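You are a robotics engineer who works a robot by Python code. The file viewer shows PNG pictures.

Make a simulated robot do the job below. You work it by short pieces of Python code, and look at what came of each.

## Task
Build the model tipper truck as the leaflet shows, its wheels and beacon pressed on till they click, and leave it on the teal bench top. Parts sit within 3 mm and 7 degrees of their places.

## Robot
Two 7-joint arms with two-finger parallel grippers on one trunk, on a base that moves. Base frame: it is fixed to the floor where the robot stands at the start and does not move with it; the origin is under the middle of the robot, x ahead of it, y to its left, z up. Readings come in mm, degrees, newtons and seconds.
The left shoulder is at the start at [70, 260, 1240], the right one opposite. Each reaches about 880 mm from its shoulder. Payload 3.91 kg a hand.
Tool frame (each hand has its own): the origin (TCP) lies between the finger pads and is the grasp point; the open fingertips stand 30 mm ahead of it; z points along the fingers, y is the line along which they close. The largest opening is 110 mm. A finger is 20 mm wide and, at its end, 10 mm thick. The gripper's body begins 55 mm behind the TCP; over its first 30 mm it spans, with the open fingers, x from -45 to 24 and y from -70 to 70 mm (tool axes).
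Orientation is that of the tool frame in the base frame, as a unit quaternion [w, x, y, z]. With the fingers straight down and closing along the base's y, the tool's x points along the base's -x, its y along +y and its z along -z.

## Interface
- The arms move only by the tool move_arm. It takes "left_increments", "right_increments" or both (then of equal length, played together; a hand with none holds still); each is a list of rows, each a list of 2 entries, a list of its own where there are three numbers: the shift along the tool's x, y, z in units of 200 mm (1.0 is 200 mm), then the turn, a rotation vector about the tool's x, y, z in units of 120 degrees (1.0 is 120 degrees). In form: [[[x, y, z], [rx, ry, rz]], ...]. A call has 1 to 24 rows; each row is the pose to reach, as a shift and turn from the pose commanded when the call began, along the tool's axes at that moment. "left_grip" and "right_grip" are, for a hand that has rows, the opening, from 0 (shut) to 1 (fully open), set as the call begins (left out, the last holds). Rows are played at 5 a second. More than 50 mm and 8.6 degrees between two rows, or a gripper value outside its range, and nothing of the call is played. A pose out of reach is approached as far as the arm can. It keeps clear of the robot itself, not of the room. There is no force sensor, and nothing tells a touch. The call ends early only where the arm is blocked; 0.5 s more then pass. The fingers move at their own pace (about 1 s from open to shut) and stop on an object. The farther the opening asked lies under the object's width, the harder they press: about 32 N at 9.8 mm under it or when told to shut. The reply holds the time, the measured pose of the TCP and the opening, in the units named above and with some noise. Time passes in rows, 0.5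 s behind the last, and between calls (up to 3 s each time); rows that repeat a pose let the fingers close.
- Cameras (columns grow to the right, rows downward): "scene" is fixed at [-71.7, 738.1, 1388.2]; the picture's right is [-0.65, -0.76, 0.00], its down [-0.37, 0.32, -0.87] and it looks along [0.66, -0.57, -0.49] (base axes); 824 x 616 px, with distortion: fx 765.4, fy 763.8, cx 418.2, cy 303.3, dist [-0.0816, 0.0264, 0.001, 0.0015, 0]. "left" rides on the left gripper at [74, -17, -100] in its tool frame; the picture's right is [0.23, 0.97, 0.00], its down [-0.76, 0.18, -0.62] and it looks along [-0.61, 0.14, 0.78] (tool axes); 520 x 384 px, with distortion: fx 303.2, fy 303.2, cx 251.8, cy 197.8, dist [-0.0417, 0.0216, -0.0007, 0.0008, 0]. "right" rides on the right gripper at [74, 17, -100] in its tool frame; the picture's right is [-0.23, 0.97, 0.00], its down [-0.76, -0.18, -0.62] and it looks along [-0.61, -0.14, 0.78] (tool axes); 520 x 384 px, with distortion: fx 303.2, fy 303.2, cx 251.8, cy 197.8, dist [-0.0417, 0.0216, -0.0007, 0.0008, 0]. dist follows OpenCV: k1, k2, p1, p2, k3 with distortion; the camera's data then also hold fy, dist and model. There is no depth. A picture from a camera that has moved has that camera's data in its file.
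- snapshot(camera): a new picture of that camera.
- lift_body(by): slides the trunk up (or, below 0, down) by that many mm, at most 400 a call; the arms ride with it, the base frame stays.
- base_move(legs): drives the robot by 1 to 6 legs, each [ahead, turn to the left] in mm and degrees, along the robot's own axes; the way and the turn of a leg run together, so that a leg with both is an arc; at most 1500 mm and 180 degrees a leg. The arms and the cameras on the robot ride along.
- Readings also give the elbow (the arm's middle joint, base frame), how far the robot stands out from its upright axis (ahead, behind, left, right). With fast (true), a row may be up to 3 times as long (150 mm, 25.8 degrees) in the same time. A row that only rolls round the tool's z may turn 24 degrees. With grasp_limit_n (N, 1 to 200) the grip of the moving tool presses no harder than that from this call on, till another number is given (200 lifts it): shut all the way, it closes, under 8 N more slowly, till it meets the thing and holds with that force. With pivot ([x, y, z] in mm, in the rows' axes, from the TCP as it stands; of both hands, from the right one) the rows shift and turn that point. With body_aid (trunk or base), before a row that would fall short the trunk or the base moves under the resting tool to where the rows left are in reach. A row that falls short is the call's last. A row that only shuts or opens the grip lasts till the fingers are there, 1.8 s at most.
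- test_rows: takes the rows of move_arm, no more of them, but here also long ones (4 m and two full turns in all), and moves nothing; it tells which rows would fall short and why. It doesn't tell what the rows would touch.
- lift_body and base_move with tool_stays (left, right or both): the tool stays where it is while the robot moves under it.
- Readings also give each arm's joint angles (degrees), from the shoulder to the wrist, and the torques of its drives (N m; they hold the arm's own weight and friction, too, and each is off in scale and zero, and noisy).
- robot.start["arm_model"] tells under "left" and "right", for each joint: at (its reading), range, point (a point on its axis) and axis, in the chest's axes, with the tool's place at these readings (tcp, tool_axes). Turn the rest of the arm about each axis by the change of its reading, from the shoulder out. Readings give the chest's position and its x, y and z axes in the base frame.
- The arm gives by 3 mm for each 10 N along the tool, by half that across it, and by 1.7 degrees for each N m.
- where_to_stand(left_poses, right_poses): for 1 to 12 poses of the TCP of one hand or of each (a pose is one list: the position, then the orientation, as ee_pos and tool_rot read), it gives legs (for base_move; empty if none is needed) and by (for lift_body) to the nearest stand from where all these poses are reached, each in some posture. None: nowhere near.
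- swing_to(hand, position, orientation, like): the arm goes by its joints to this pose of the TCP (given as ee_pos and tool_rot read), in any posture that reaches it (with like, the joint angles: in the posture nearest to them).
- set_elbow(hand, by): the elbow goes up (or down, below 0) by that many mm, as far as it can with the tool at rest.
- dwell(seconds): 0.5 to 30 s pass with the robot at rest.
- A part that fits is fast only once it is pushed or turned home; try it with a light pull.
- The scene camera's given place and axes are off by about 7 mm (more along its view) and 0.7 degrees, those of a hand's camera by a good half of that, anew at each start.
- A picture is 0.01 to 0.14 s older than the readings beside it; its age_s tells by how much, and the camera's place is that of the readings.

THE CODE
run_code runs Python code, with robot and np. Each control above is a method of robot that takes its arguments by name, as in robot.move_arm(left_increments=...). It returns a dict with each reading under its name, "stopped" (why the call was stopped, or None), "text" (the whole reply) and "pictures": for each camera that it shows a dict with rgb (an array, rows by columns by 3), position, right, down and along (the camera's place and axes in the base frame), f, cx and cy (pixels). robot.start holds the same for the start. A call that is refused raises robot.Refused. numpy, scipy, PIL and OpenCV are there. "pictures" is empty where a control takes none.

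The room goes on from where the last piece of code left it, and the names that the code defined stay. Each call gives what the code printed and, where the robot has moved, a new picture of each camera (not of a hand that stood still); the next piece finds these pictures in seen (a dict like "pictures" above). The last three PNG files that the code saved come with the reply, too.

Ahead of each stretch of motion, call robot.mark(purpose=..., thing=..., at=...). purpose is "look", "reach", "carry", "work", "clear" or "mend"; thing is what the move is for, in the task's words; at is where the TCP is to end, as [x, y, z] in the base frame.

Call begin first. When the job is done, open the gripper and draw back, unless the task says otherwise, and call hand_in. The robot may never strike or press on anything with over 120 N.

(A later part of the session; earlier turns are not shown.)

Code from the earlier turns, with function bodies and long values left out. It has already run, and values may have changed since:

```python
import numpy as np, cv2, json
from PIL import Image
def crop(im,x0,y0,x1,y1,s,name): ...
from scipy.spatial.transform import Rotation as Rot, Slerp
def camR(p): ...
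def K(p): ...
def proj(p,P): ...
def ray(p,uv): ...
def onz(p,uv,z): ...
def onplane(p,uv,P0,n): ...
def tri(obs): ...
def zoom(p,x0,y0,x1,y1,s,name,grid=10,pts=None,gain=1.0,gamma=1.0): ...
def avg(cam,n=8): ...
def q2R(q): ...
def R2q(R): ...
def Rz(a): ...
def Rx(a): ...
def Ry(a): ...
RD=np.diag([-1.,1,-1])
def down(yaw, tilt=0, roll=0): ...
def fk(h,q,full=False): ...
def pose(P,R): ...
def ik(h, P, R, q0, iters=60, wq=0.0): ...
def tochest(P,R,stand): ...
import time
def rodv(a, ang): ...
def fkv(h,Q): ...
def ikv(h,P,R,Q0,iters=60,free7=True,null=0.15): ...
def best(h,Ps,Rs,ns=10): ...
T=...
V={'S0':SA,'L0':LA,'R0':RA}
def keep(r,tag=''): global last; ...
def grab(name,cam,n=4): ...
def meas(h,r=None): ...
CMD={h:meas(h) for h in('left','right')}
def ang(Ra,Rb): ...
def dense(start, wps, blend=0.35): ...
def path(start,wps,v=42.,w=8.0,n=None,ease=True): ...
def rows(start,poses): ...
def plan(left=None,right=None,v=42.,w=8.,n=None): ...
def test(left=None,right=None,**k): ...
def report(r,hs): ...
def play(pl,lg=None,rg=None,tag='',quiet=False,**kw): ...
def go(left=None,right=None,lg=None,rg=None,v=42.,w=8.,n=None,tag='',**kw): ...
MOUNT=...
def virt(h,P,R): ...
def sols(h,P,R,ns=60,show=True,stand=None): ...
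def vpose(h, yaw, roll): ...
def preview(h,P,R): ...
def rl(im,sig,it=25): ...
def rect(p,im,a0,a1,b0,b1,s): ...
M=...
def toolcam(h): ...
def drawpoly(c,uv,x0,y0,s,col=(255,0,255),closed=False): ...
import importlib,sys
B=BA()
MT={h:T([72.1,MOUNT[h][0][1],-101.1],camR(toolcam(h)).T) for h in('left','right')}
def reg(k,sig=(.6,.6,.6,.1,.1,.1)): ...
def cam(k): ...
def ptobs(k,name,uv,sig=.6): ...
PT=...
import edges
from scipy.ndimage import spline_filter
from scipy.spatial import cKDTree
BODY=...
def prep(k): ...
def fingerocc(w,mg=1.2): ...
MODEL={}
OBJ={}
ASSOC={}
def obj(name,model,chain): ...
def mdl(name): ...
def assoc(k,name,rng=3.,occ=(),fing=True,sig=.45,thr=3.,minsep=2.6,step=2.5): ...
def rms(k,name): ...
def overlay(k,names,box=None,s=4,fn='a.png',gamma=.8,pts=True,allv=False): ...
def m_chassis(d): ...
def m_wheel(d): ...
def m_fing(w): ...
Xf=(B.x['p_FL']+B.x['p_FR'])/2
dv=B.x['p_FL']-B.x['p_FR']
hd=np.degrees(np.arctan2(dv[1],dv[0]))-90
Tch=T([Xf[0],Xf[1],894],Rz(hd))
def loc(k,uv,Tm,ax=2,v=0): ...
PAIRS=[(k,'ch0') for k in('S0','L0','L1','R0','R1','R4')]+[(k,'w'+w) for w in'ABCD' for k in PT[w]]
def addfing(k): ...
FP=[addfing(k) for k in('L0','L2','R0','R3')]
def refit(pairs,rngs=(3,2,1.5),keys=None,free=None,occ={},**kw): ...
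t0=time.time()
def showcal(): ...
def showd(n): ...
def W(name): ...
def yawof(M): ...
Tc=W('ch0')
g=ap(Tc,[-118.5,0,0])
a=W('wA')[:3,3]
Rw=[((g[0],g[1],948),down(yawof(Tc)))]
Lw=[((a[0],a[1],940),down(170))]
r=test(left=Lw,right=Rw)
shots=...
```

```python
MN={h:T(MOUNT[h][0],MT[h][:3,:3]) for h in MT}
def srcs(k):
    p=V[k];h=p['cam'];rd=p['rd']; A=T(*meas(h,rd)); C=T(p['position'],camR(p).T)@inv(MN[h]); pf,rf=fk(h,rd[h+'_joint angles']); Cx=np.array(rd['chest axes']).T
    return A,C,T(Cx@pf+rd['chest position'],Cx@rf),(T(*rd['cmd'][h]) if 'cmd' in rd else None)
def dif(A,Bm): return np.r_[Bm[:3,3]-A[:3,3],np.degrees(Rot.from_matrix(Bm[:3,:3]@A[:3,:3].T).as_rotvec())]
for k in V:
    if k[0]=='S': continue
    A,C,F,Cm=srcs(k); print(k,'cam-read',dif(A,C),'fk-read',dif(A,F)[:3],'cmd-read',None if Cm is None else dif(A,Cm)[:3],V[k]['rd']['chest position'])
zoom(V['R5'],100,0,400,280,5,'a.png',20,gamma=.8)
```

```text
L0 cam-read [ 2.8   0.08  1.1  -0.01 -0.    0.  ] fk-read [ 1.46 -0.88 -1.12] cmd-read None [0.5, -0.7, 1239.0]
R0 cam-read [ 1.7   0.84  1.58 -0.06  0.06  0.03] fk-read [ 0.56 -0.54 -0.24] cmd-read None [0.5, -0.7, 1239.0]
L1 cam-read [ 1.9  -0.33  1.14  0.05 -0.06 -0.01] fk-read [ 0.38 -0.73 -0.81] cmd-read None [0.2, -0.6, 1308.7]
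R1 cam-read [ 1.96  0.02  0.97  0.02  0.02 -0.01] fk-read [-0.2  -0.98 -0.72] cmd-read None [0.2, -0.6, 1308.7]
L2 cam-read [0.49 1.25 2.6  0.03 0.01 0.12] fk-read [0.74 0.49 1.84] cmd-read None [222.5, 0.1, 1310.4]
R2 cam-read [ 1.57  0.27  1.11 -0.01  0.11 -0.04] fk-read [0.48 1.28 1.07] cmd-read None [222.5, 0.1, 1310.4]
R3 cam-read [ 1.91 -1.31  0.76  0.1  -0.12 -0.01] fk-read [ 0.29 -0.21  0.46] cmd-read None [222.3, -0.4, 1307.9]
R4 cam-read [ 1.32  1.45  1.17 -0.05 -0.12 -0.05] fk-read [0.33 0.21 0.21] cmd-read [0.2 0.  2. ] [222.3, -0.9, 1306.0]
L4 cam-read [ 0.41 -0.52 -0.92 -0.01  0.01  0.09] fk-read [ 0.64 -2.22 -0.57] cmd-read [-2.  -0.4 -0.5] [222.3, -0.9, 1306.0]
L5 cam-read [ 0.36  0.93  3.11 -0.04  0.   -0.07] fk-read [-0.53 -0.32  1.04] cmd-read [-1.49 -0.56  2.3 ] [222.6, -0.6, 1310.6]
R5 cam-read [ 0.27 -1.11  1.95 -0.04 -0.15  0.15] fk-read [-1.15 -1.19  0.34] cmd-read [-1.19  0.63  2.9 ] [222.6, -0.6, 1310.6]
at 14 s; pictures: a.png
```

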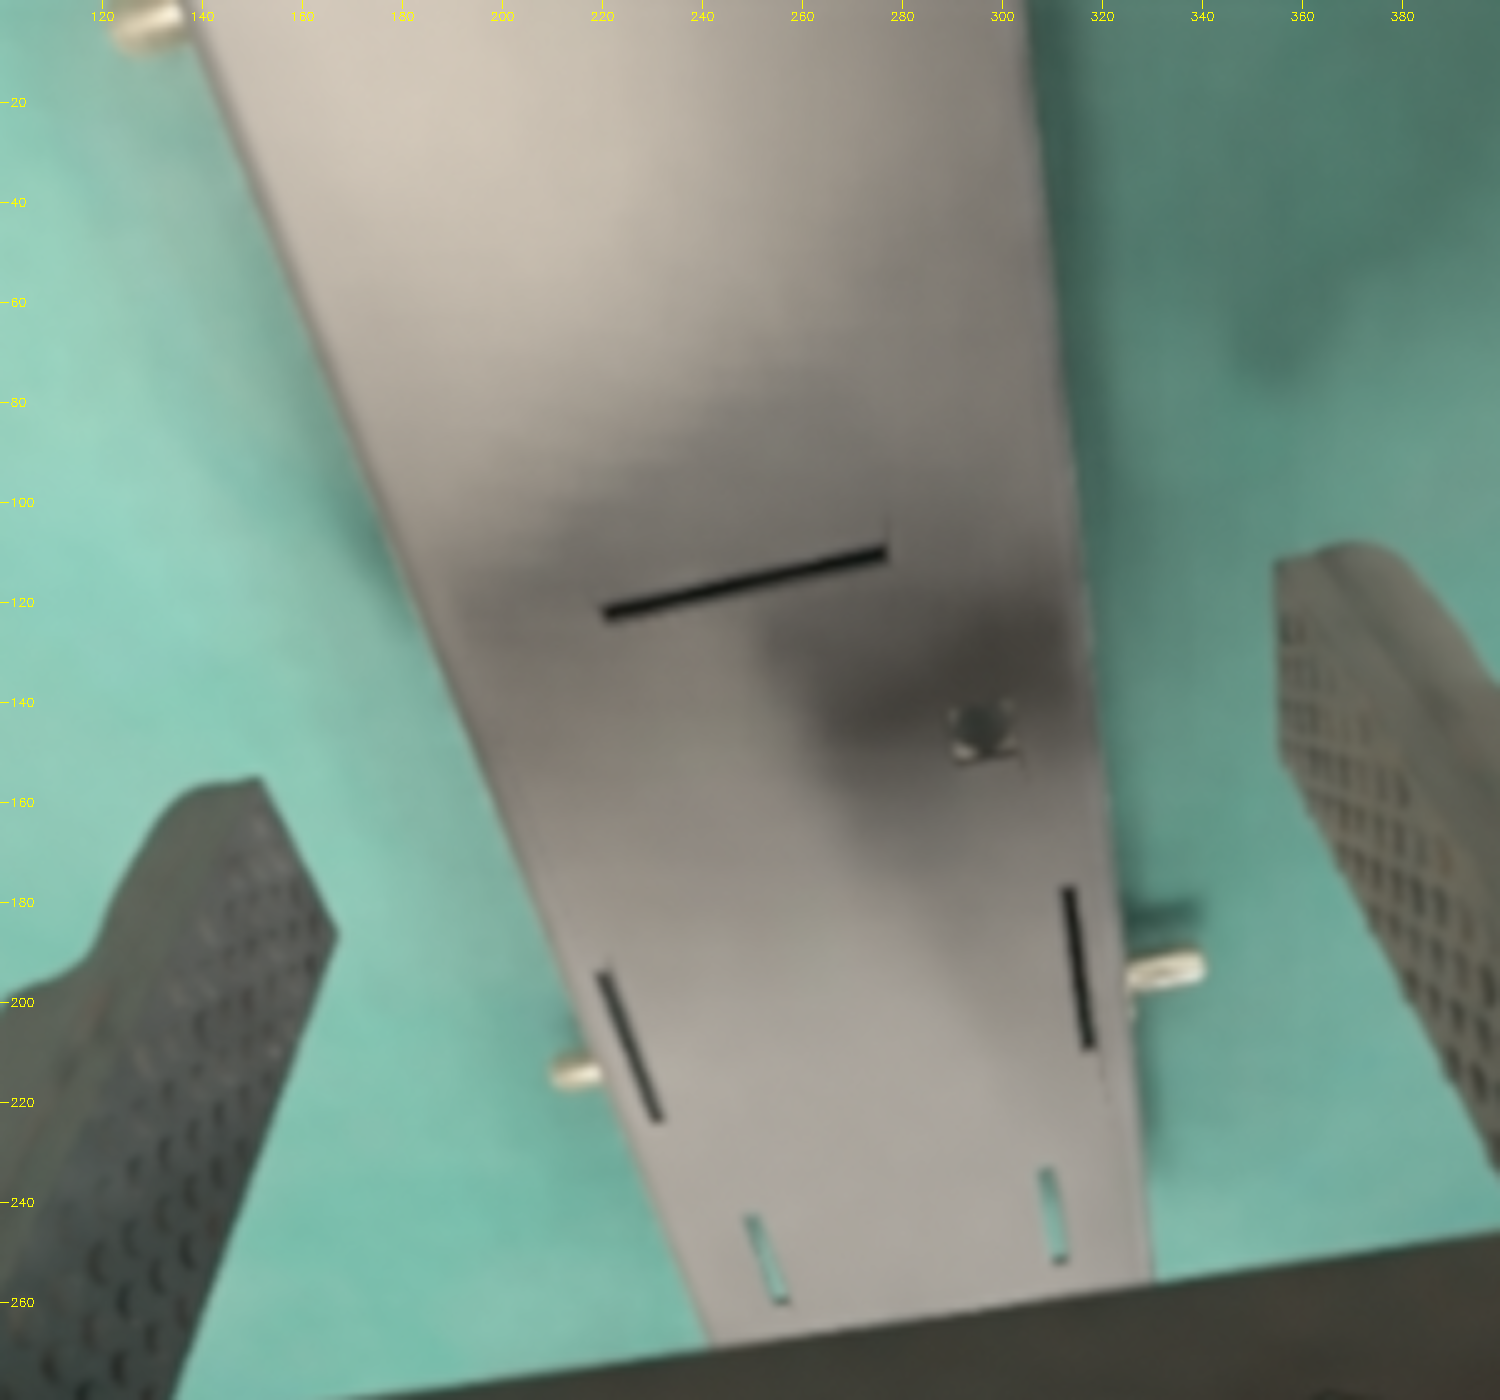

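```python
for h in MN:
    cur=B.F(['m_'+h]); B.frame('m_'+h,MN[h],[3]*3+[.4]*3); B.x['m_'+h]=to6(inv(MN[h])@cur)
def reg(k,sig=(.8,.8,.8,.08,.08,.08)):
    p=V[k]; h=p['cam']
    if h=='scene': p['chain']=['m_scene']; return
    A,C,F,Cm=srcs(k); Mx=C@D6(to6(inv(C)@A)*[.3,.3,.3,.4,.4,.4]); B.frame('v_'+k,Mx,sig); p['chain']=['v_'+k,'m_'+h]
for k in V: reg(k)
B.solve()
for k in('L5','R5'):
    w=V[k]['rd'][V[k]['cam']+'_grip_width']
def fmodel(k):
    w=V[k]['rd'][V[k]['cam']+'_grip_width']; nm='fing%.1f'%w; MODEL[nm]=m_fing(w)
    obj('f'+k,nm,['v_'+k]); return (k,'f'+k)
_mdl_old=mdl
def dname(mo): return 'd_fing' if mo.startswith('fing') else 'd_'+mo
def mdl(name): mo=OBJ[name][0]; return MODEL[mo](B.d(dname(mo)))
import inspect
def assoc(k,name,rng=3.,occ=(),fing=True,sig=.45,thr=3.,minsep=2.6,step=2.5):
    p=prep(k); mo,ch=OBJ[name]; dn=dname(mo); m=mdl(name); To=B.F(ch); Tc=B.F(p['chain']); Tco=inv(Tc)@To
    S,X,X2,kinds,ws,ids,o=sample(m,p,Tco,step)
    c=ap(Tco,X); uv=pj(p,c); t=pj(p,ap(Tco,X2))-uv; t/=np.maximum(np.linalg.norm(t,axis=1),1e-12)[:,None]; n=np.c_[-t[:,1],t[:,0]]
    H,W_=p['mask'].shape; ok=(c[:,2]>20)&(uv[:,0]>0)&(uv[:,0]<W_-1)&(uv[:,1]>0)&(uv[:,1]<H-1)&(np.abs(c[:,:2]/c[:,2:]).max(1)<1.1)
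    ok[ok]&=p['mask'][uv[ok,1].round().astype(int),uv[ok,0].round().astype(int)]==0
    ok[ok]&=~hidden(o,X[ok],m.F)
    F=[]
    if fing and p['cam']!='scene': F.append(ap(inv(To)@B.F(p['chain'][:1]),fingerocc(p['rd'][p['cam']+'_grip_width']).reshape(-1,3)).reshape(-1,3,3))
    for q in occ:
        if isinstance(q,str): F.append(ap(inv(To)@B.F(OBJ[q][1]),np.array(mdl(q).F).reshape(-1,3)).reshape(-1,3,3))
        else: F.append(ap(inv(To),q.reshape(-1,3)).reshape(-1,3,3))
    if F and ok.any():
        F=np.vstack(F); cr=inv(Tco)[:3,:3]; dz=c[:,2:]/p['f']*2.
        for sh in((0,0),(1,0),(-1,0),(0,1),(0,-1)): ok[ok]&=~hidden(o,(X+(cr[:,0]*sh[0]+cr[:,1]*sh[1])*dz)[ok],F,.3)
    vis=uv[ok].copy()
    if ok.sum()>1:
        I=np.where(ok)[0]
        for a,b in cKDTree(uv[I]).query_pairs(minsep):
            if ids[I[a]]!=ids[I[b]]: ok[I[a]]=ok[I[b]]=False
    ok&=kinds!='x'
    key=('e',k,name)
    if ok.sum()<3: B.obs.pop(key,None); ASSOC[key]=(vis,np.zeros((0,2))); return 0
    off,g,st_=search(p['sp'],uv[ok],n[ok],kinds[ok],rng,thr); I=np.where(ok)[0][g]; mm=uv[I]+n[I]*off[g,None]; nn=n[I]
    d0=B.x[dn].copy(); A=np.zeros((len(I),3,len(d0))); dd=B.d(dn)
    for j,nm in enumerate(B.names[dn]):
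        if B.sg[dn][j]>1e-4: e=dict(dd); e[nm]+=.01; A[:,:,j]=(evalp(MODEL[mo](e),S)[I]-X[I])/.01
    cnt=np.bincount(ids[I],minlength=ids.max()+1)[ids[I]]
    X0=X[I]; w=ws[I]/sig/np.sqrt(1+(6/st_[g])**2)/np.sqrt(np.maximum(1,cnt/20))
    def fn(): return ((pj(p,ap(inv(B.F(p['chain']))@B.F(ch),X0+A@(B.x[dn]-d0)))-mm)*nn).sum(1)*w
    B.add(key,p['chain']+ch+[dn],fn,1.3); ASSOC[key]=(vis,mm,w,ids[I],X0); return len(I)
FP+=[fmodel('L5'),fmodel('R5')]
B.x['d_chassis'][B.names['d_chassis'].index('cy')]=29.3
for nm,uv in dict(cabL=(315,193),cabR=(225.3,208.5),tipL=(277,109.7),tipR=(220,122),bonR=(253,251)).items(): ptobs('R5',nm,uv)
ptobs('L5','A',(257.3,125)); B.solve()
PAIRS+=[('R5','ch0'),('L5','wA')]
refit(PAIRS+FP,(3,2,1.5)); showcal(); [showd(n) for n in('d_chassis','d_wheel','d_fing')]
def cmpsrc(ks):
    for k in ks:
        Mx=B.F(['v_'+k]); print(k,*[nm+str(dif(Mx,S_)[:(6 if nm!='fk' else 3)]) for nm,S_ in zip(('rd','cam','fk','cmd'),srcs(k)) if S_ is not None])
cmpsrc([k for k in V if k[0]!='S'])
print({p:rms(*p) for p in PAIRS[-2:]+FP})
overlay('R5',['ch0','fR5'],(100,0,400,280),5,'a.png'); overlay('L5',['wA','fL5'],(120,60,380,260),5,'b.png')
```

```text
m_left [-3.11  0.07  0.06 -0.1   0.35 -0.02] [0.26 0.84 0.97 0.09 0.08 0.05]
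m_right [-0.3   0.26  6.68 -0.1   0.06 -0.1 ] [0.2  0.81 0.97 0.08 0.08 0.04]
m_scene [  4.97  -5.92 -10.27   0.25   0.46   0.27] [1.46 1.73 2.4  0.08 0.07 0.08]
table [ 0.    0.   -0.88  0.01  0.01  0.  ] [0.   0.   1.33 0.03 0.03 0.  ]
d_chassis {'L': '239.90(0.44)', 'W': '68.23(0.14)', 'H': '31.16(0.19)', 'lw': '27.23(0.65)', 'lh': '18.43(0.58)', 'af': '48.65(0.42)', 'ar': '187.60(0.38)', 'az': '20.45(0.53)', 'sl': '13.00(1.00)', 'sr': '2.06(0.11)', 'ny': '21.35(0.10)', 'cy': '28.85(0.08)', 'bx': '4.68(0.19)', 'tx': '126.70(0.30)'}
d_wheel {'R': '24.75(0.07)', 'c': '1.78(0.15)', 'hz': '14.74(0.13)', 'hr': '14.90(0.04)', 'cz': '14.34(0.23)', 'cr': '5.36(0.07)'}
d_fing {'g': '0.84(0.12)', 'x': '9.98(0.36)', 'z': '29.18(1.19)'}
L0 rd[-1.84 -0.47 -0.37 -0.04 -0.    0.01] cam[ 0.97 -0.38  0.73 -0.05 -0.    0.01] fk[-0.38 -1.34 -1.49]
R0 rd[-1.19 -0.03 -1.03  0.06 -0.04  0.05] cam[0.51 0.8  0.56 0.   0.02 0.08] fk[-0.63 -0.57 -1.27]
L1 rd[-1.45 -0.58 -0.33 -0.09  0.06  0.02] cam[ 0.45 -0.91  0.81 -0.04  0.    0.  ] fk[-1.07 -1.31 -1.14]
R1 rd[-1.59  0.32 -0.82  0.02  0.01  0.01] cam[0.37 0.34 0.15 0.04 0.03 0.  ] fk[-1.79 -0.66 -1.54]
L2 rd[-0.62 -0.53 -1.58  0.02  0.01 -0.04] cam[-0.13  0.72  1.02  0.05  0.02  0.07] fk[ 0.12 -0.04  0.26]
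R2 rd[-1.31 -0.62 -0.62 -0.02 -0.06  0.01] cam[ 0.26 -0.35  0.5  -0.03  0.05 -0.03] fk[-0.83  0.66  0.46]
R3 rd[-1.34  0.92 -0.53 -0.06  0.07  0.  ] cam[ 0.57 -0.39  0.23  0.04 -0.05 -0.  ] fk[-1.05  0.71 -0.07]
R4 rd[-0.75 -0.88 -1.68  0.02  0.09  0.03] cam[ 0.58  0.58 -0.51 -0.03 -0.02 -0.02] fk[-0.41 -0.66 -1.47] cmd[-0.55 -0.88  0.32 -0.12 -0.05 -0.09]
L4 rd[-0.43  1.09  0.67  0.03  0.   -0.03] cam[-0.02  0.57 -0.26  0.02  0.01  0.06] fk[ 0.2  -1.12  0.1 ] cmd[-2.43  0.69  0.17 -0.21  0.08 -0.03]
L5 rd[-0.46 -0.58 -2.09  0.03  0.    0.04] cam[-0.1   0.35  1.02 -0.02  0.   -0.03] fk[-0.99 -0.91 -1.05] cmd[-1.95 -1.15  0.21  0.01 -0.23  0.02]
R5 rd[ 0.8   0.26 -1.68  0.11  0.09 -0.2 ] cam[ 1.07 -0.85  0.28  0.07 -0.06 -0.05] fk[-0.35 -0.93 -1.33] cmd[-0.39  0.89  1.22  0.03  0.   -0.28]
{('R5', 'ch0'): (302, 0.48), ('L5', 'wA'): (185, 0.18), ('L0', 'fL0'): (98, 0.15), ('L2', 'fL2'): (99, 0.13), ('R0', 'fR0'): (109, 0.23), ('R3', 'fR3'): (106, 0.18), ('L5', 'fL5'): (91, 0.23), ('R5', 'fR5'): (106, 0.38)}
at 14 s; pictures: a.png, b.png
```

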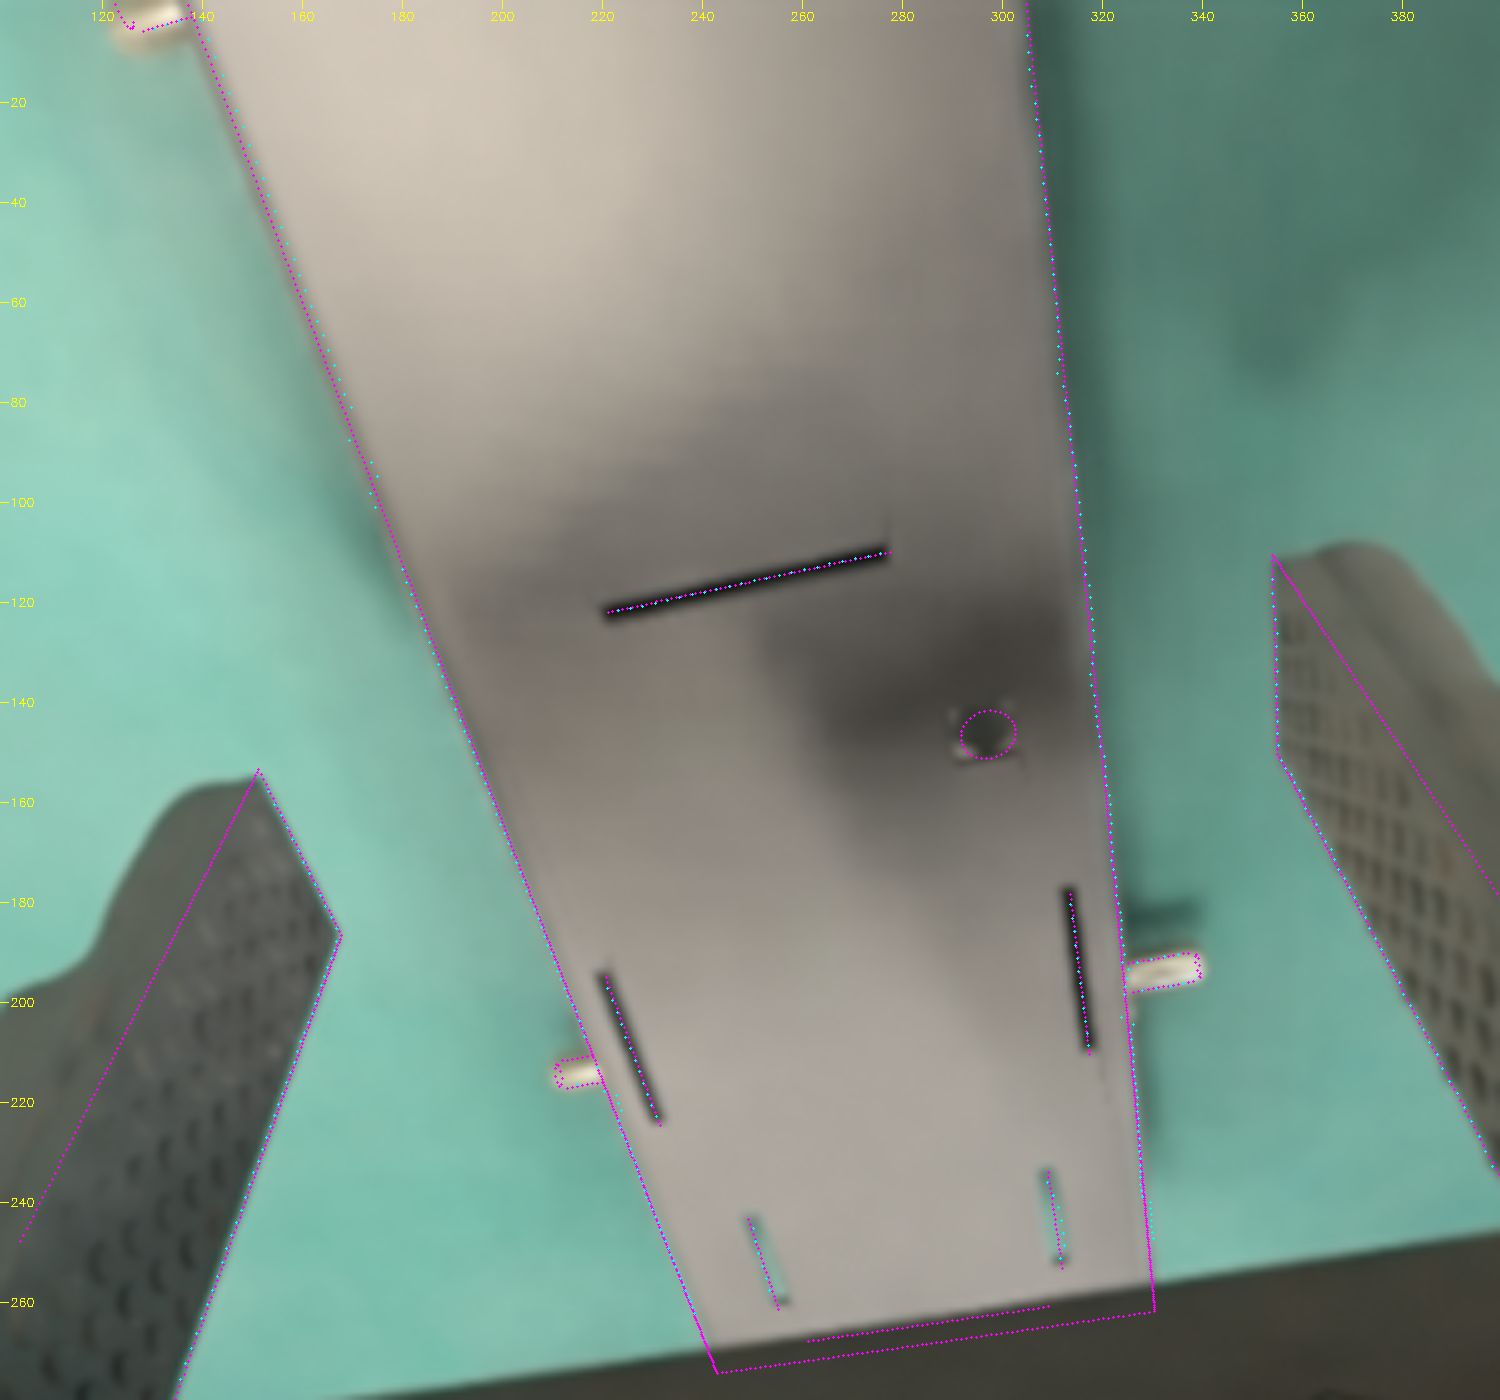

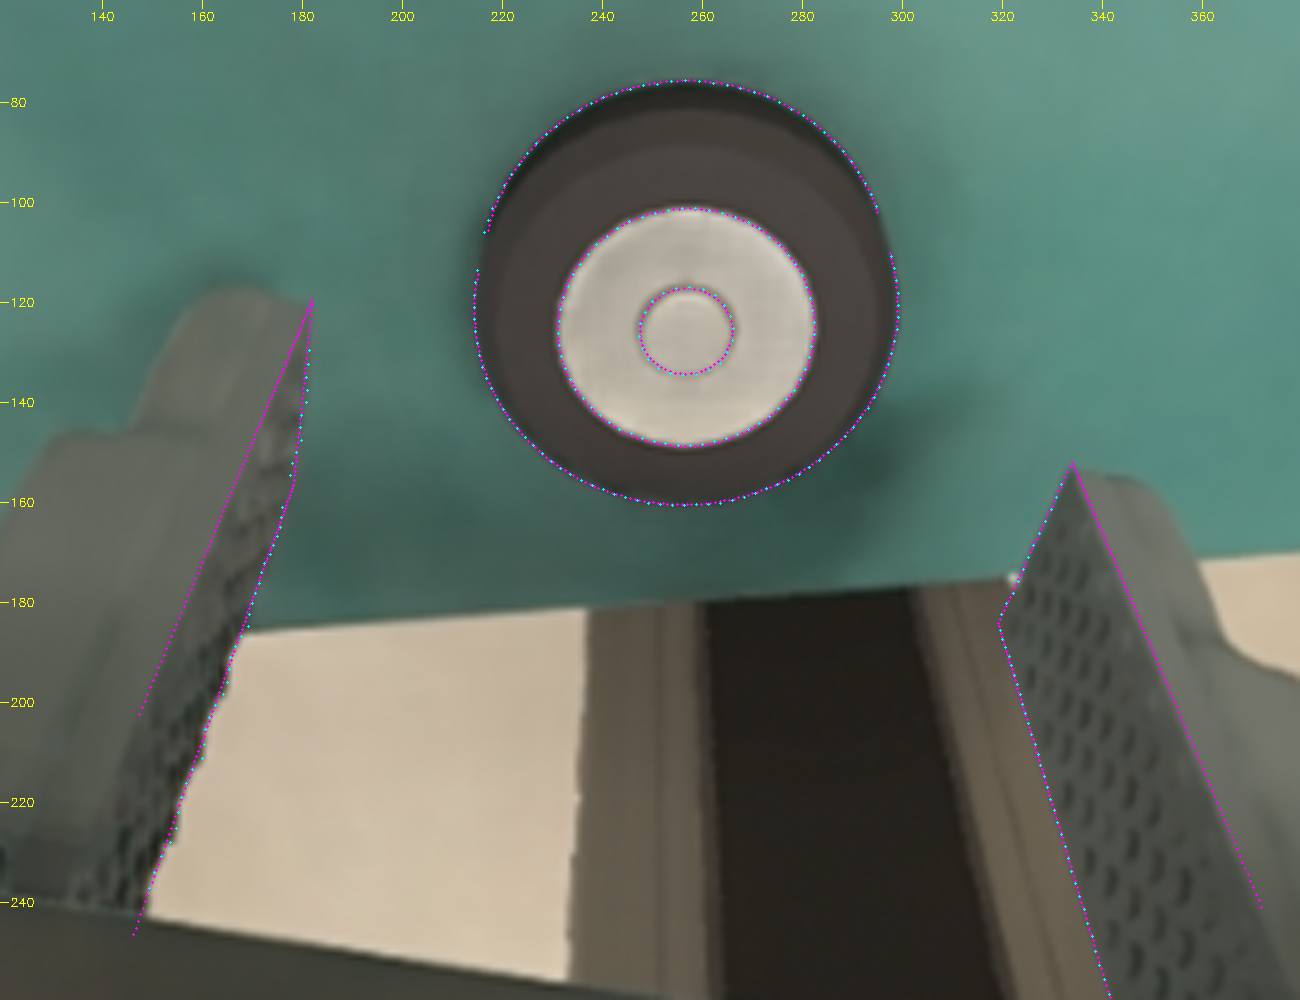

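```python
OFF={}
def setoff(k):
    h=V[k]['cam']; OFF[h]=dif(T(*V[k]['rd']['cmd'][h]),B.F(['v_'+k])); return OFF[h]
def cm(h,P,R,bl=None):   # commanded pose that brings the real tool to P,R
    o=OFF[h]; w=(np.array(P,float)-o[:3],rv(-o[3:])@R); return w if bl is None else w+(bl,)
def hold(h,n=1): return [CMD[h]]*n
def grip(lg=None,rg=None,**kw):
    pl={h:hold(h) for h,x in(('left',lg),('right',rg)) if x is not None}; return play(pl,lg,rg,'grip',**kw)
print(setoff('L5'),setoff('R5'))
ZT=B.F(['table'])[2,3]; Tc=W('ch0'); g=ap(Tc,[-118.1,0,0]); a=W('wA')[:3,3]; print(ZT,g,a,yawof(Tc))
Rw=[cm('right',(g[0],g[1],g[2]+1.5),down(yawof(Tc)))]; Lw=[cm('left',(a[0],a[1],a[2]+31),down(170))]
r=test(left=Lw,right=Rw,v=20)
if 'short' not in r['text']:
    go(left=Lw,right=Rw,v=20,tag='down'); shots(6,('left','right'))
    PAIRS+=[('R6','ch0'),('L6','wA')]
    ks=[('e','R6','ch0'),('e','L6','wA')]
    refit(PAIRS[-2:],(5,3,1.5),keys=ks,free=['v_R6','v_L6'])
    cmpsrc(['L6','R6'])
    print('wheel in tool',to6(inv(B.F(['v_L6']))@W('wA')),'chassis',ap(inv(B.F(['v_R6'])),g))
    overlay('R6',['ch0'],(0,0,520,300),3,'a.png'); overlay('L6',['wA'],(120,60,380,260),5,'b.png')
```

```text
[ 1.95  1.15 -0.21 -0.01  0.23 -0.02] [ 0.39 -0.89 -1.22 -0.03 -0.    0.28]
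862.1158567963688 [ 611.41 -126.52  893.1 ] [498.81  90.92 862.03] 98.43066934128767
4 rows: every row is in reach
left pos [499.2  90.9 895.1] err(tool) [ 2.11 -1.51 -1.85] rot [0.21 0.1  0.12] grip 72.1 q [84.6, -1.7, -125.6, 130.6, -65.4, -26.8, 28.2]
right pos [ 609.3 -126.9  896.9] err(tool) [ 1.01  1.89 -1.07] rot [-0.    0.03 -0.04] grip 91.9 q [83.2, 15.8, -115.1, 115.9, -68.1, -17.5, 89.9]
t 15.3 stopped None chest [221.2, 0.6, 1309.0]
L6 rd[-0.25  0.67  0.22  0.03 -0.01  0.02] cam[-0.52 -0.66 -1.   -0.01 -0.03 -0.02] fk[-2.18  0.14 -0.01] cmd[-2.59 -0.46 -1.64 -0.16  0.13  0.15]
R6 rd[-0.46 -0.59  1.31 -0.05  0.01  0.11] cam[ 0.74 -0.11  1.12 -0.04  0.02  0.08] fk[-0.9   0.93  0.79] cmd[ 1.26  0.67  0.23 -0.01  0.01  0.07]
wheel in tool [ -0.93  -0.44  32.85 179.1  -15.86   0.55] chassis [ 0.45 -1.6   2.49]
at 15 s; pictures: scene, right, left, a.png, b.png
```

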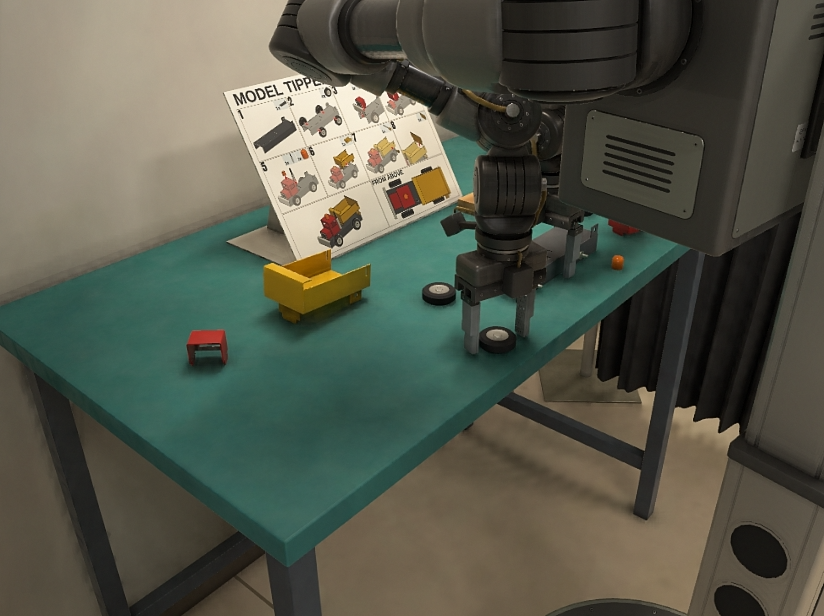

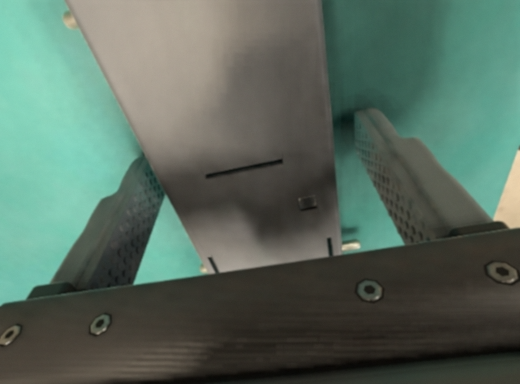

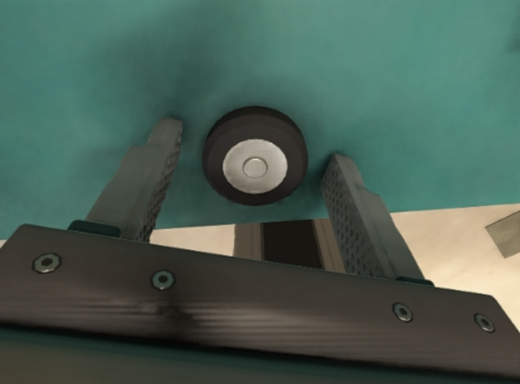

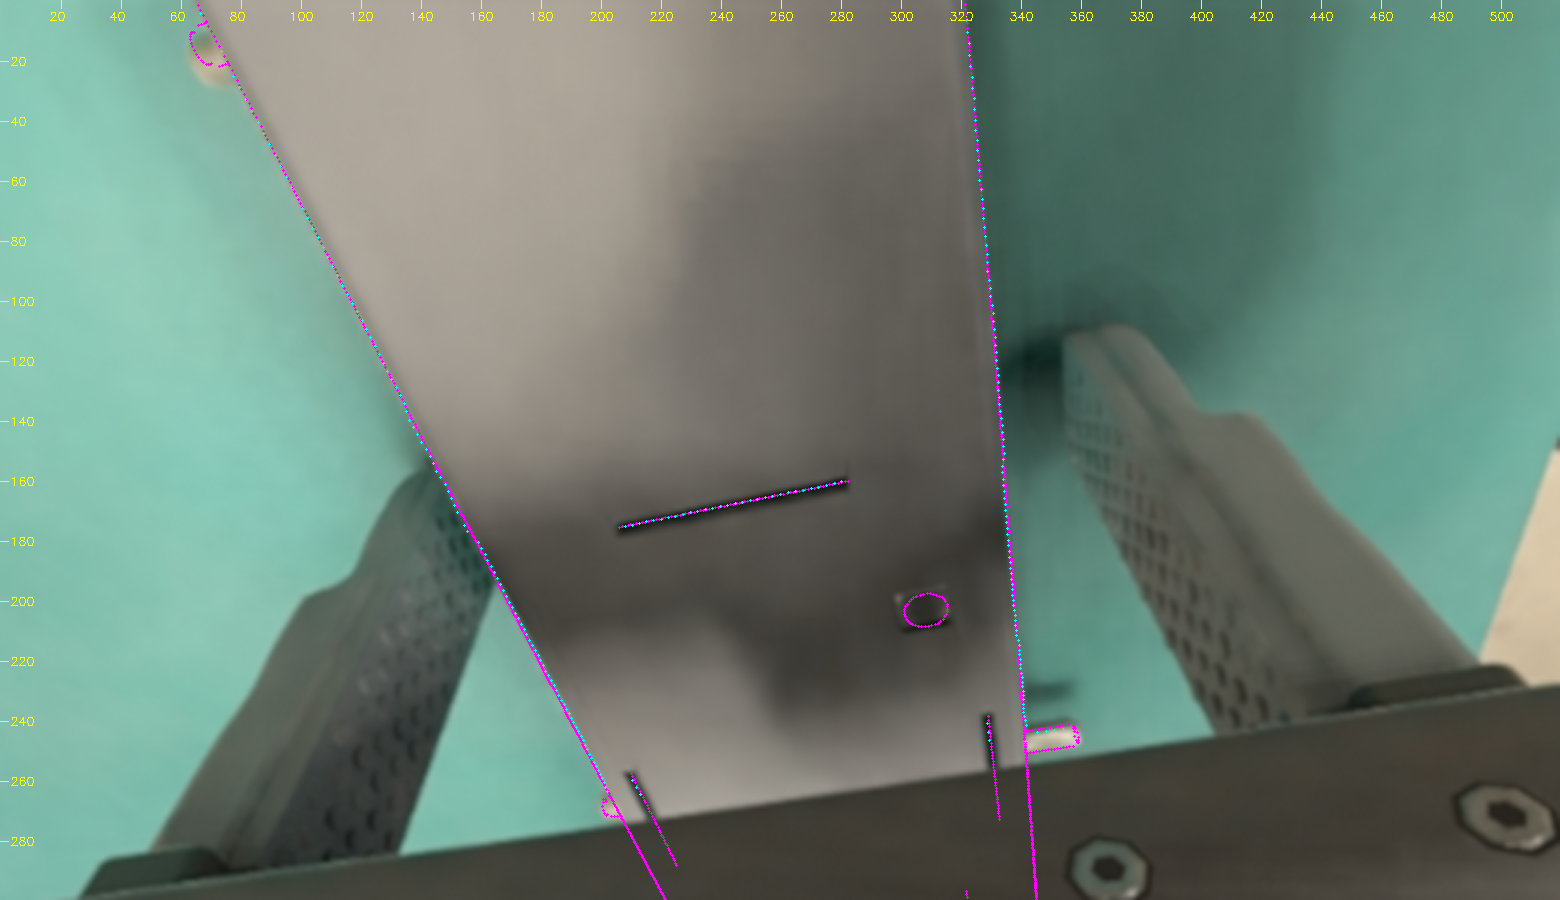

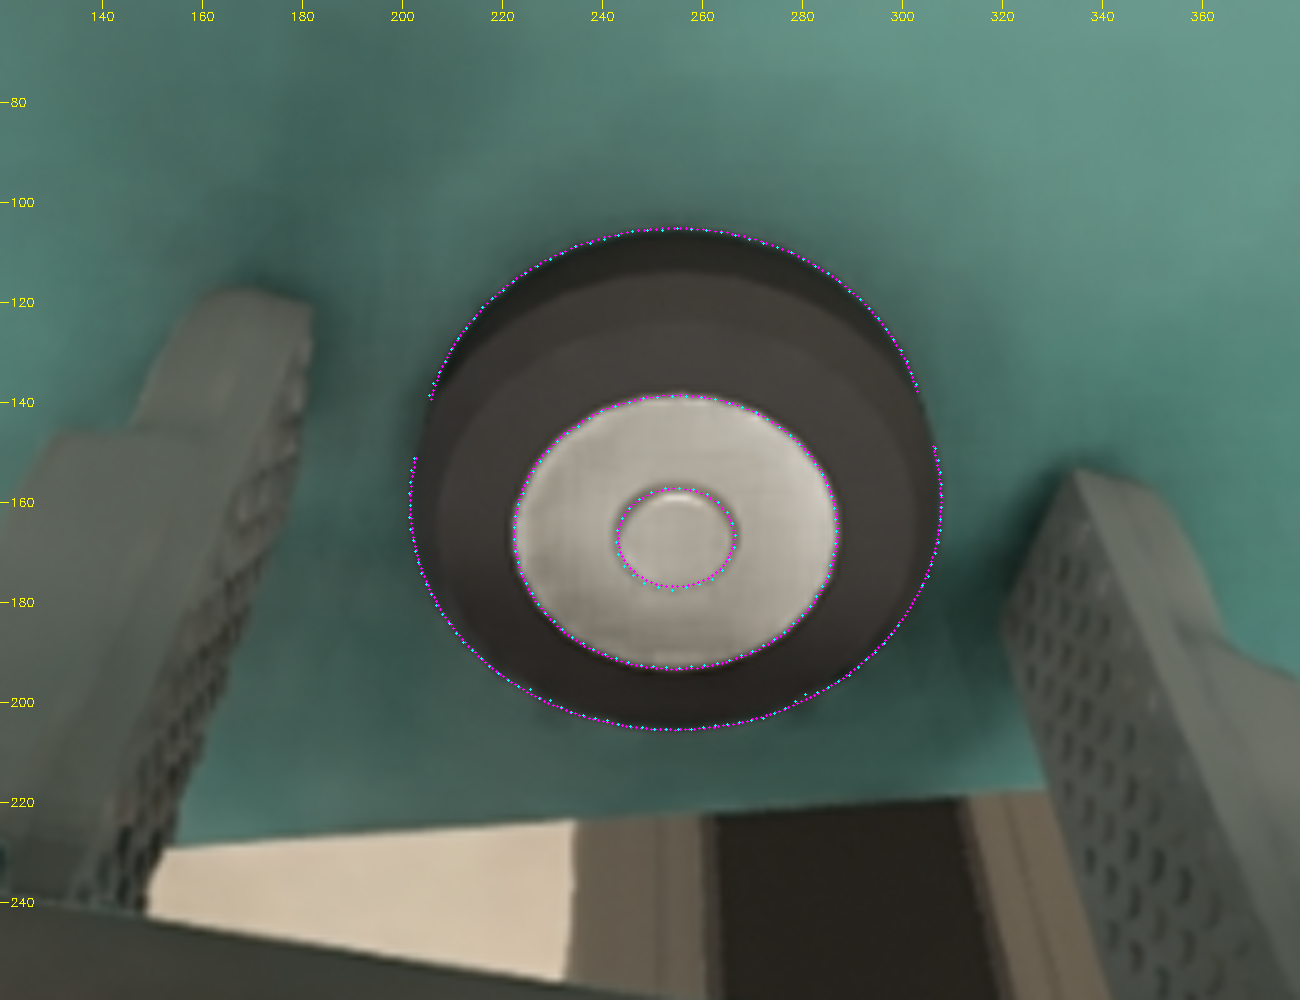

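```python
def tshift(h,d,r=(0,0,0)): P,R=CMD[h]; return (P+R@np.array(d,float),R@rv(r))
r=play({'left':[tshift('left',(-.5,-.3,1.5))]*5,'right':[tshift('right',(0,-1.4,.8))]*5},lg=0,rg=0,tag='close')
shots(7,('left','right'))
def inhand(name,model,k,Mw,sig):
    # object pose in the tool frame of view k
    B.frame('h_'+name,inv(B.F(['v_'+k]))@Mw,sig); obj(name+'@'+k,model,['v_'+k,'h_'+name]); return (k,name+'@'+k)
def again(name,model,k): obj(name+'@'+k,model,['v_'+k,'h_'+name]); return (k,name+'@'+k)
B.frame('h_wA',T([-.5,0,31.4],np.diag([1.,-1,-1])),[2,.5,2,.3,2,0]); B.frame('h_chR',T([0,0,1.7],RD@Rz(0))@T([118.1,0,0],np.eye(3)),[2,.5,2,.3,1,.3])
print(B.T0['h_chR'],inv(B.F(['v_R6']))@W('ch0'))
pp=[again('wA','wheel','L7'),again('chR','chassis','R7')]
refit(pp,(5,3,1.5),keys=[('e',)+p for p in pp],free=['h_wA','h_chR'])
print(B.x['h_wA'],B.sd('h_wA'),B.x['h_chR'],B.sd('h_chR'),[rms(*p) for p in pp])
overlay('R7',['chR@R7'],(0,0,520,300),3,'a.png'); overlay('L7',['wA@L7'],(120,60,380,260),5,'b.png')
```

```text
left pos [498.2  89.8 892.7] err(tool) [ 1.81  0.04 -0.96] rot [0.21 0.1  0.24] grip 48.3 q [84.4, -1.7, -125.7, 130.6, -65.5, -27.0, 28.2]
right pos [ 611.  -125.9  896.5] err(tool) [ 0.26  1.46 -1.47] rot [-0.    0.03 -0.04] grip 69.8 q [83.1, 15.7, -115.0, 115.5, -68.1, -17.3, 89.6]
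t 16.4 stopped None chest [221.2, 0.9, 1309.0]
[[  -1.     0.     0.  -118.1]
 [   0.     1.     0.     0. ]
 [   0.     0.    -1.     1.7]
 [   0.     0.     0.     1. ]] [[  -1.      0.01   -0.   -117.65]
 [   0.01    1.     -0.     -0.88]
 [   0.     -0.     -1.      2.56]
 [   0.      0.      0.      1.  ]]
[ 0.35  0.07 -0.34 -0.01  0.01  0.  ] [0.25 0.09 0.32 0.24 0.37 0.  ] [-1.37  0.99 -0.95  0.26  0.13  0.37] [0.08 0.13 0.32 0.24 0.13 0.05] [(186, 0.25), (187, 0.33)]
at 16 s; pictures: scene, right, left, a.png, b.png
```

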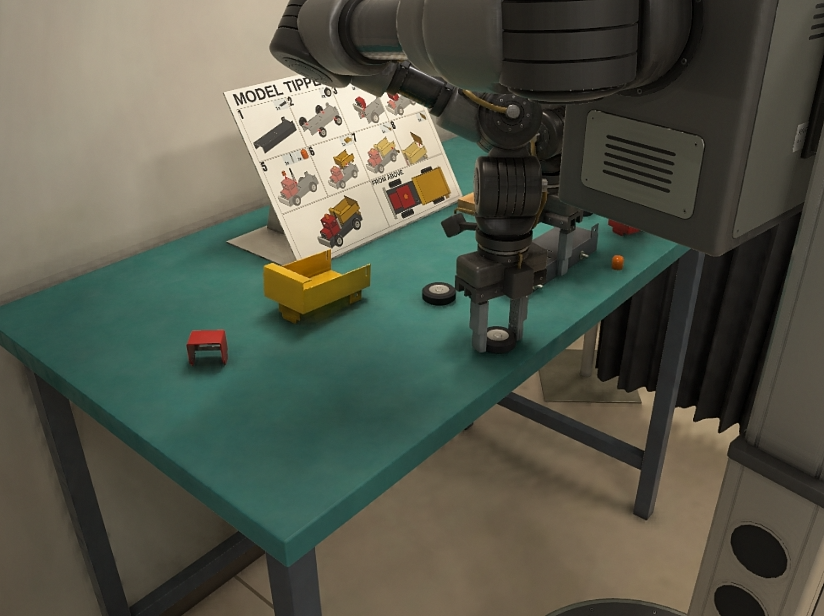

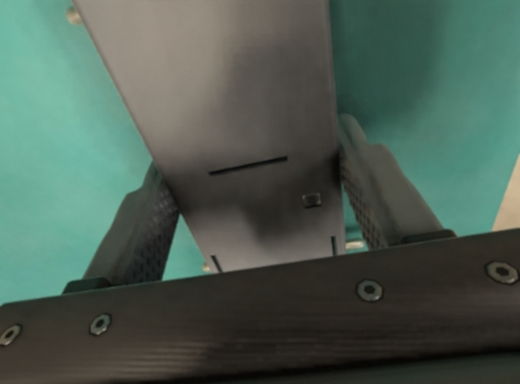

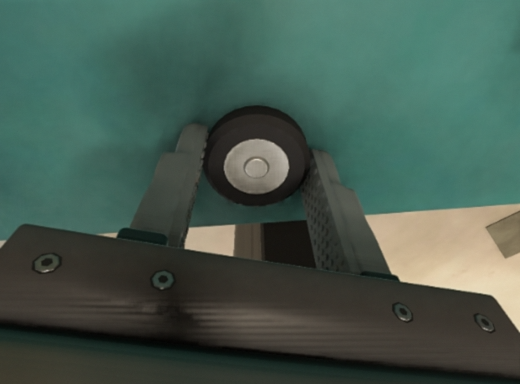

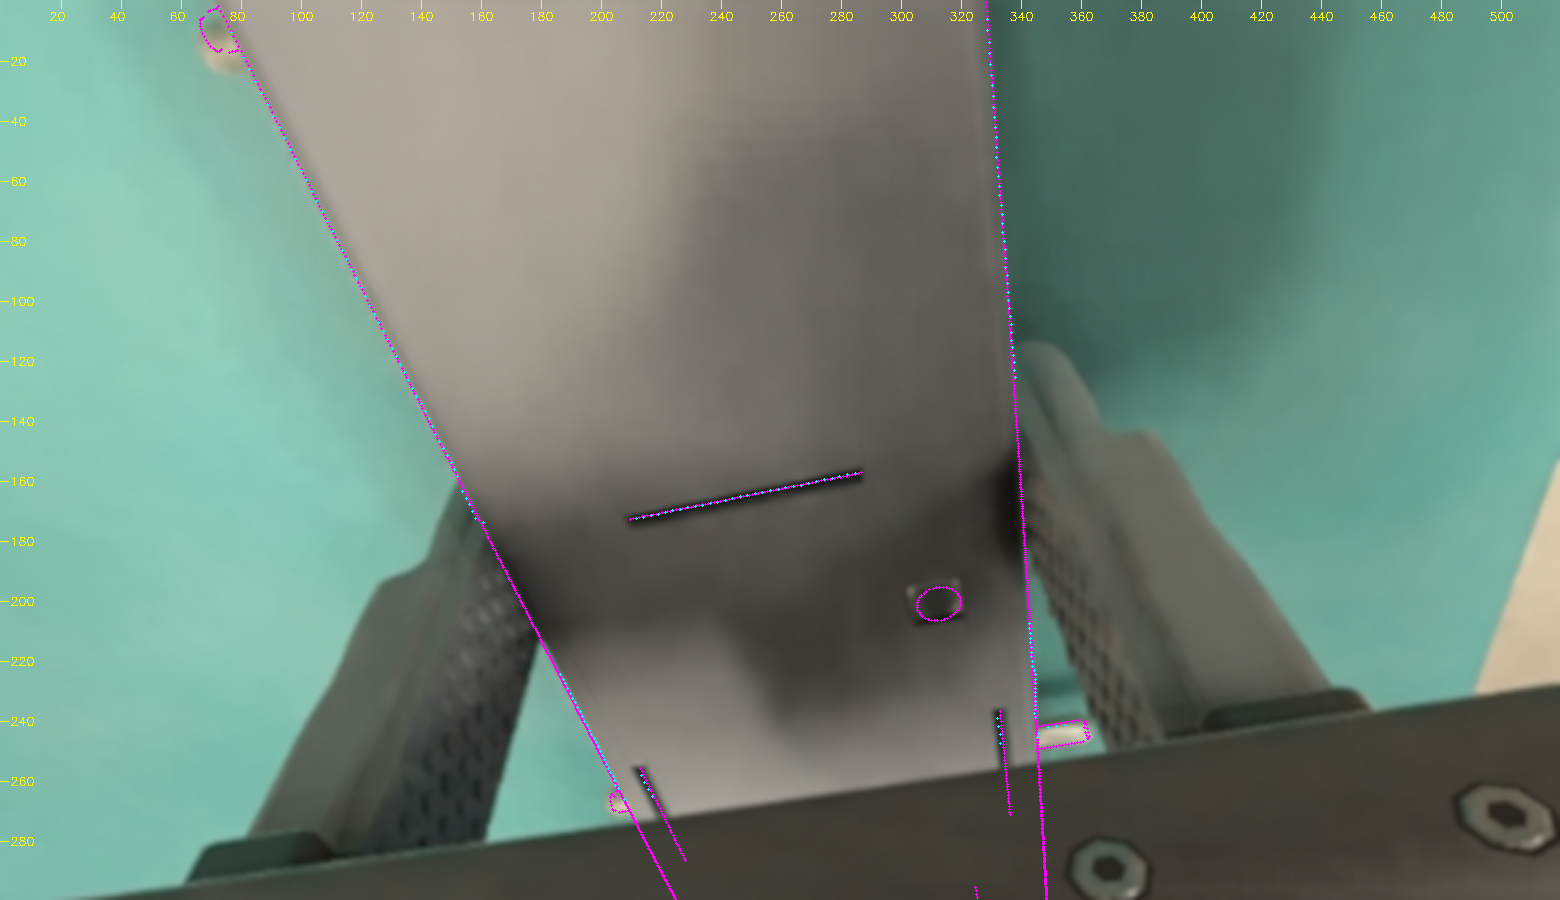

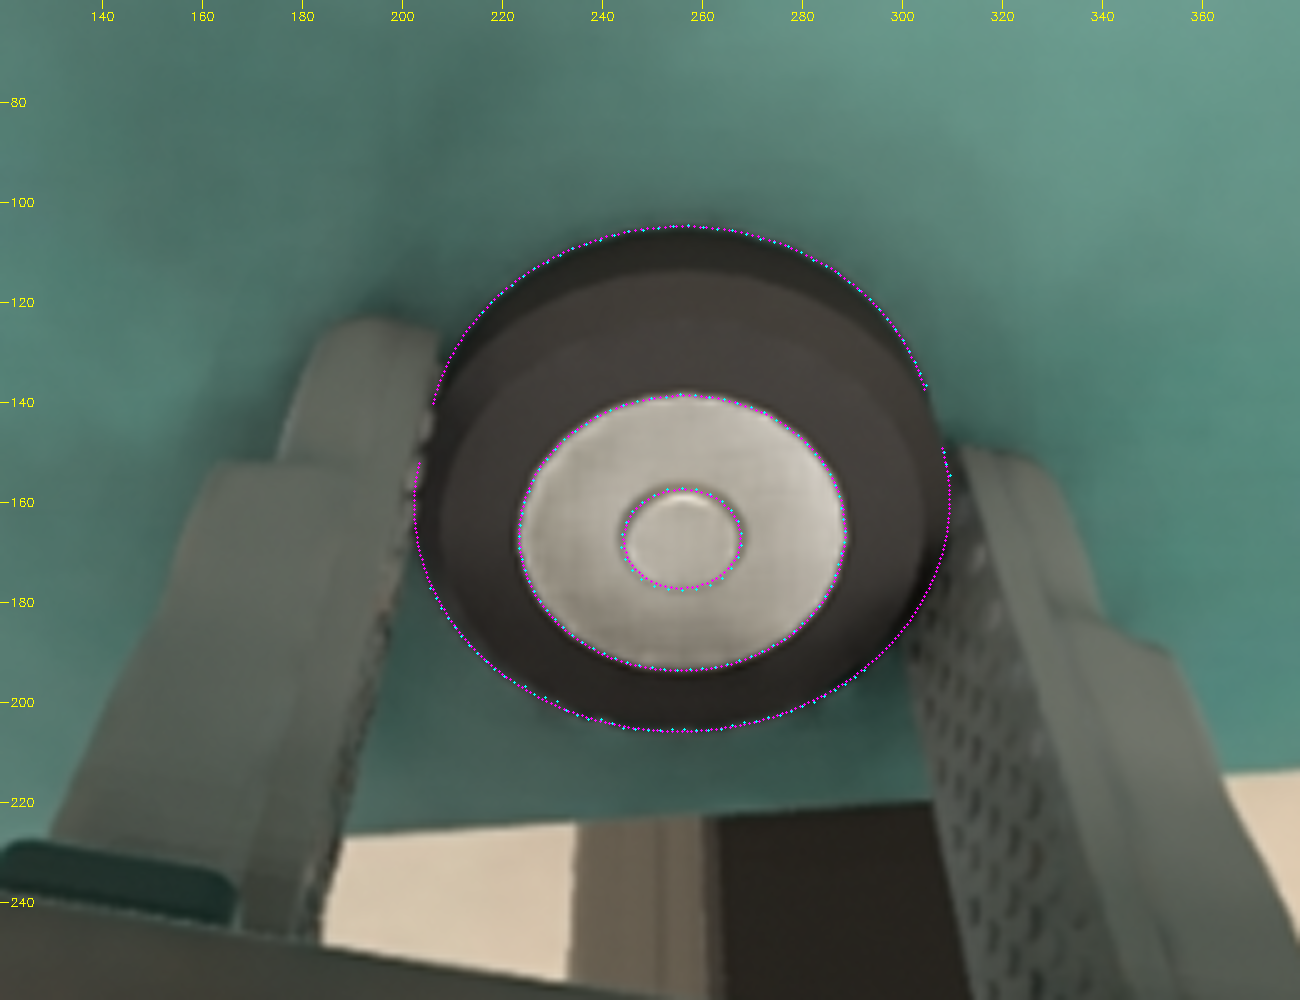

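```python
fmodel('R7'); fmodel('L7'); V['R7']=dict(V['R7'],rgb=avg('right',16)['rgb']); V['R7'].pop('sp',None)
a=zoom(V['R7'],310,100,400,260,7,None,10,gamma=.6); b=zoom(V['R7'],120,140,220,300,7,None,10,gamma=.6)
Image.fromarray(np.hstack([b,a])).save('a.png')
overlay('R7',['chR@R7','fR7'],(100,90,420,300),4,'b.png',gamma=.6,allv=True)
p=cam('R7'); Mx=W('chR@R7')
for X in(-170,-150,-100):
    ys=np.arange(-39,39.1,.25); uv=proj(p,ap(Mx,np.c_[ys*0+X,ys,ys*0])); pr=np.stack([map_coordinates(V['R7']['rgb'][...,c],[uv[:,1],uv[:,0]],order=1) for c in range(3)],1)
    for sel in(ys<-31,ys>31): print(X,ys[sel][::2]);print(pr[sel][::2].T.round(0).astype(int))
```

```text
-170 [-39.  -38.5 -38.  -37.5 -37.  -36.5 -36.  -35.5 -35.  -34.5 -34.  -33.5 -33.  -32.5 -32.  -31.5]
[[118 118 117 117 116 116 116 116 121 130 128 129 140 150 155 156]
 [168 168 167 166 165 165 164 164 164 159 138 127 134 143 147 148]
 [149 148 147 147 146 146 145 145 145 142 123 115 122 131 135 136]]
-170 [31.25 31.75 32.25 32.75 33.25 33.75 34.25 34.75 35.25 35.75 36.25 36.75 37.25 37.75 38.25 38.75]
[[94 95 97 94 85 74 52 42 42 43 45 47 50 52 54 54]
 [90 91 93 91 85 81 70 67 68 69 72 75 79 83 87 87]
 [83 84 87 86 79 74 62 58 59 60 63 66 69 73 76 75]]
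-150 [-39.  -38.5 -38.  -37.5 -37.  -36.5 -36.  -35.5 -35.  -34.5 -34.  -33.5 -33.  -32.5 -32.  -31.5]
[[104 104 104 103 102 102 101 101 105 115 115 115 124 132 136 138]
 [165 164 162 160 158 157 155 154 153 149 129 114 118 125 129 131]
 [148 146 144 142 140 139 137 136 135 132 115 103 108 114 118 120]]
-150 [31.25 31.75 32.25 32.75 33.25 33.75 34.25 34.75 35.25 35.75 36.25 36.75 37.25 37.75 38.25 38.75]
[[75 76 81 82 78 75 59 45 44 43 43 43 43 44 44 44]
 [72 73 79 81 77 80 75 71 71 70 70 70 70 71 72 74]
 [66 69 74 76 72 74 67 61 61 61 61 61 61 62 63 64]]
-100 [-39.  -38.5 -38.  -37.5 -37.  -36.5 -36.  -35.5 -35.  -34.5 -34.  -33.5 -33.  -32.5 -32.  -31.5]
[[106 104 103 103 101 101 101 103 106 107 100  89  85  86  87  87]
 [160 159 157 157 155 155 155 156 155 146 124  99  85  82  83  82]
 [143 141 140 140 138 138 138 138 138 130 110  87  76  75  76  75]]
-100 [31.25 31.75 32.25 32.75 33.25 33.75 34.25 34.75 35.25 35.75 36.25 36.75 37.25 37.75 38.25 38.75]
[[ 61  60  61  63  61  63  69  70  69  70  70  59  46  49  56  59]
 [ 59  58  60  62  64  75  96 109 111 111 103  79  53  50  56  58]
 [ 55  55  56  58  60  68  85  96  98  98  91  69  45  43  49  51]]
at 16 s; pictures: a.png, b.png
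```

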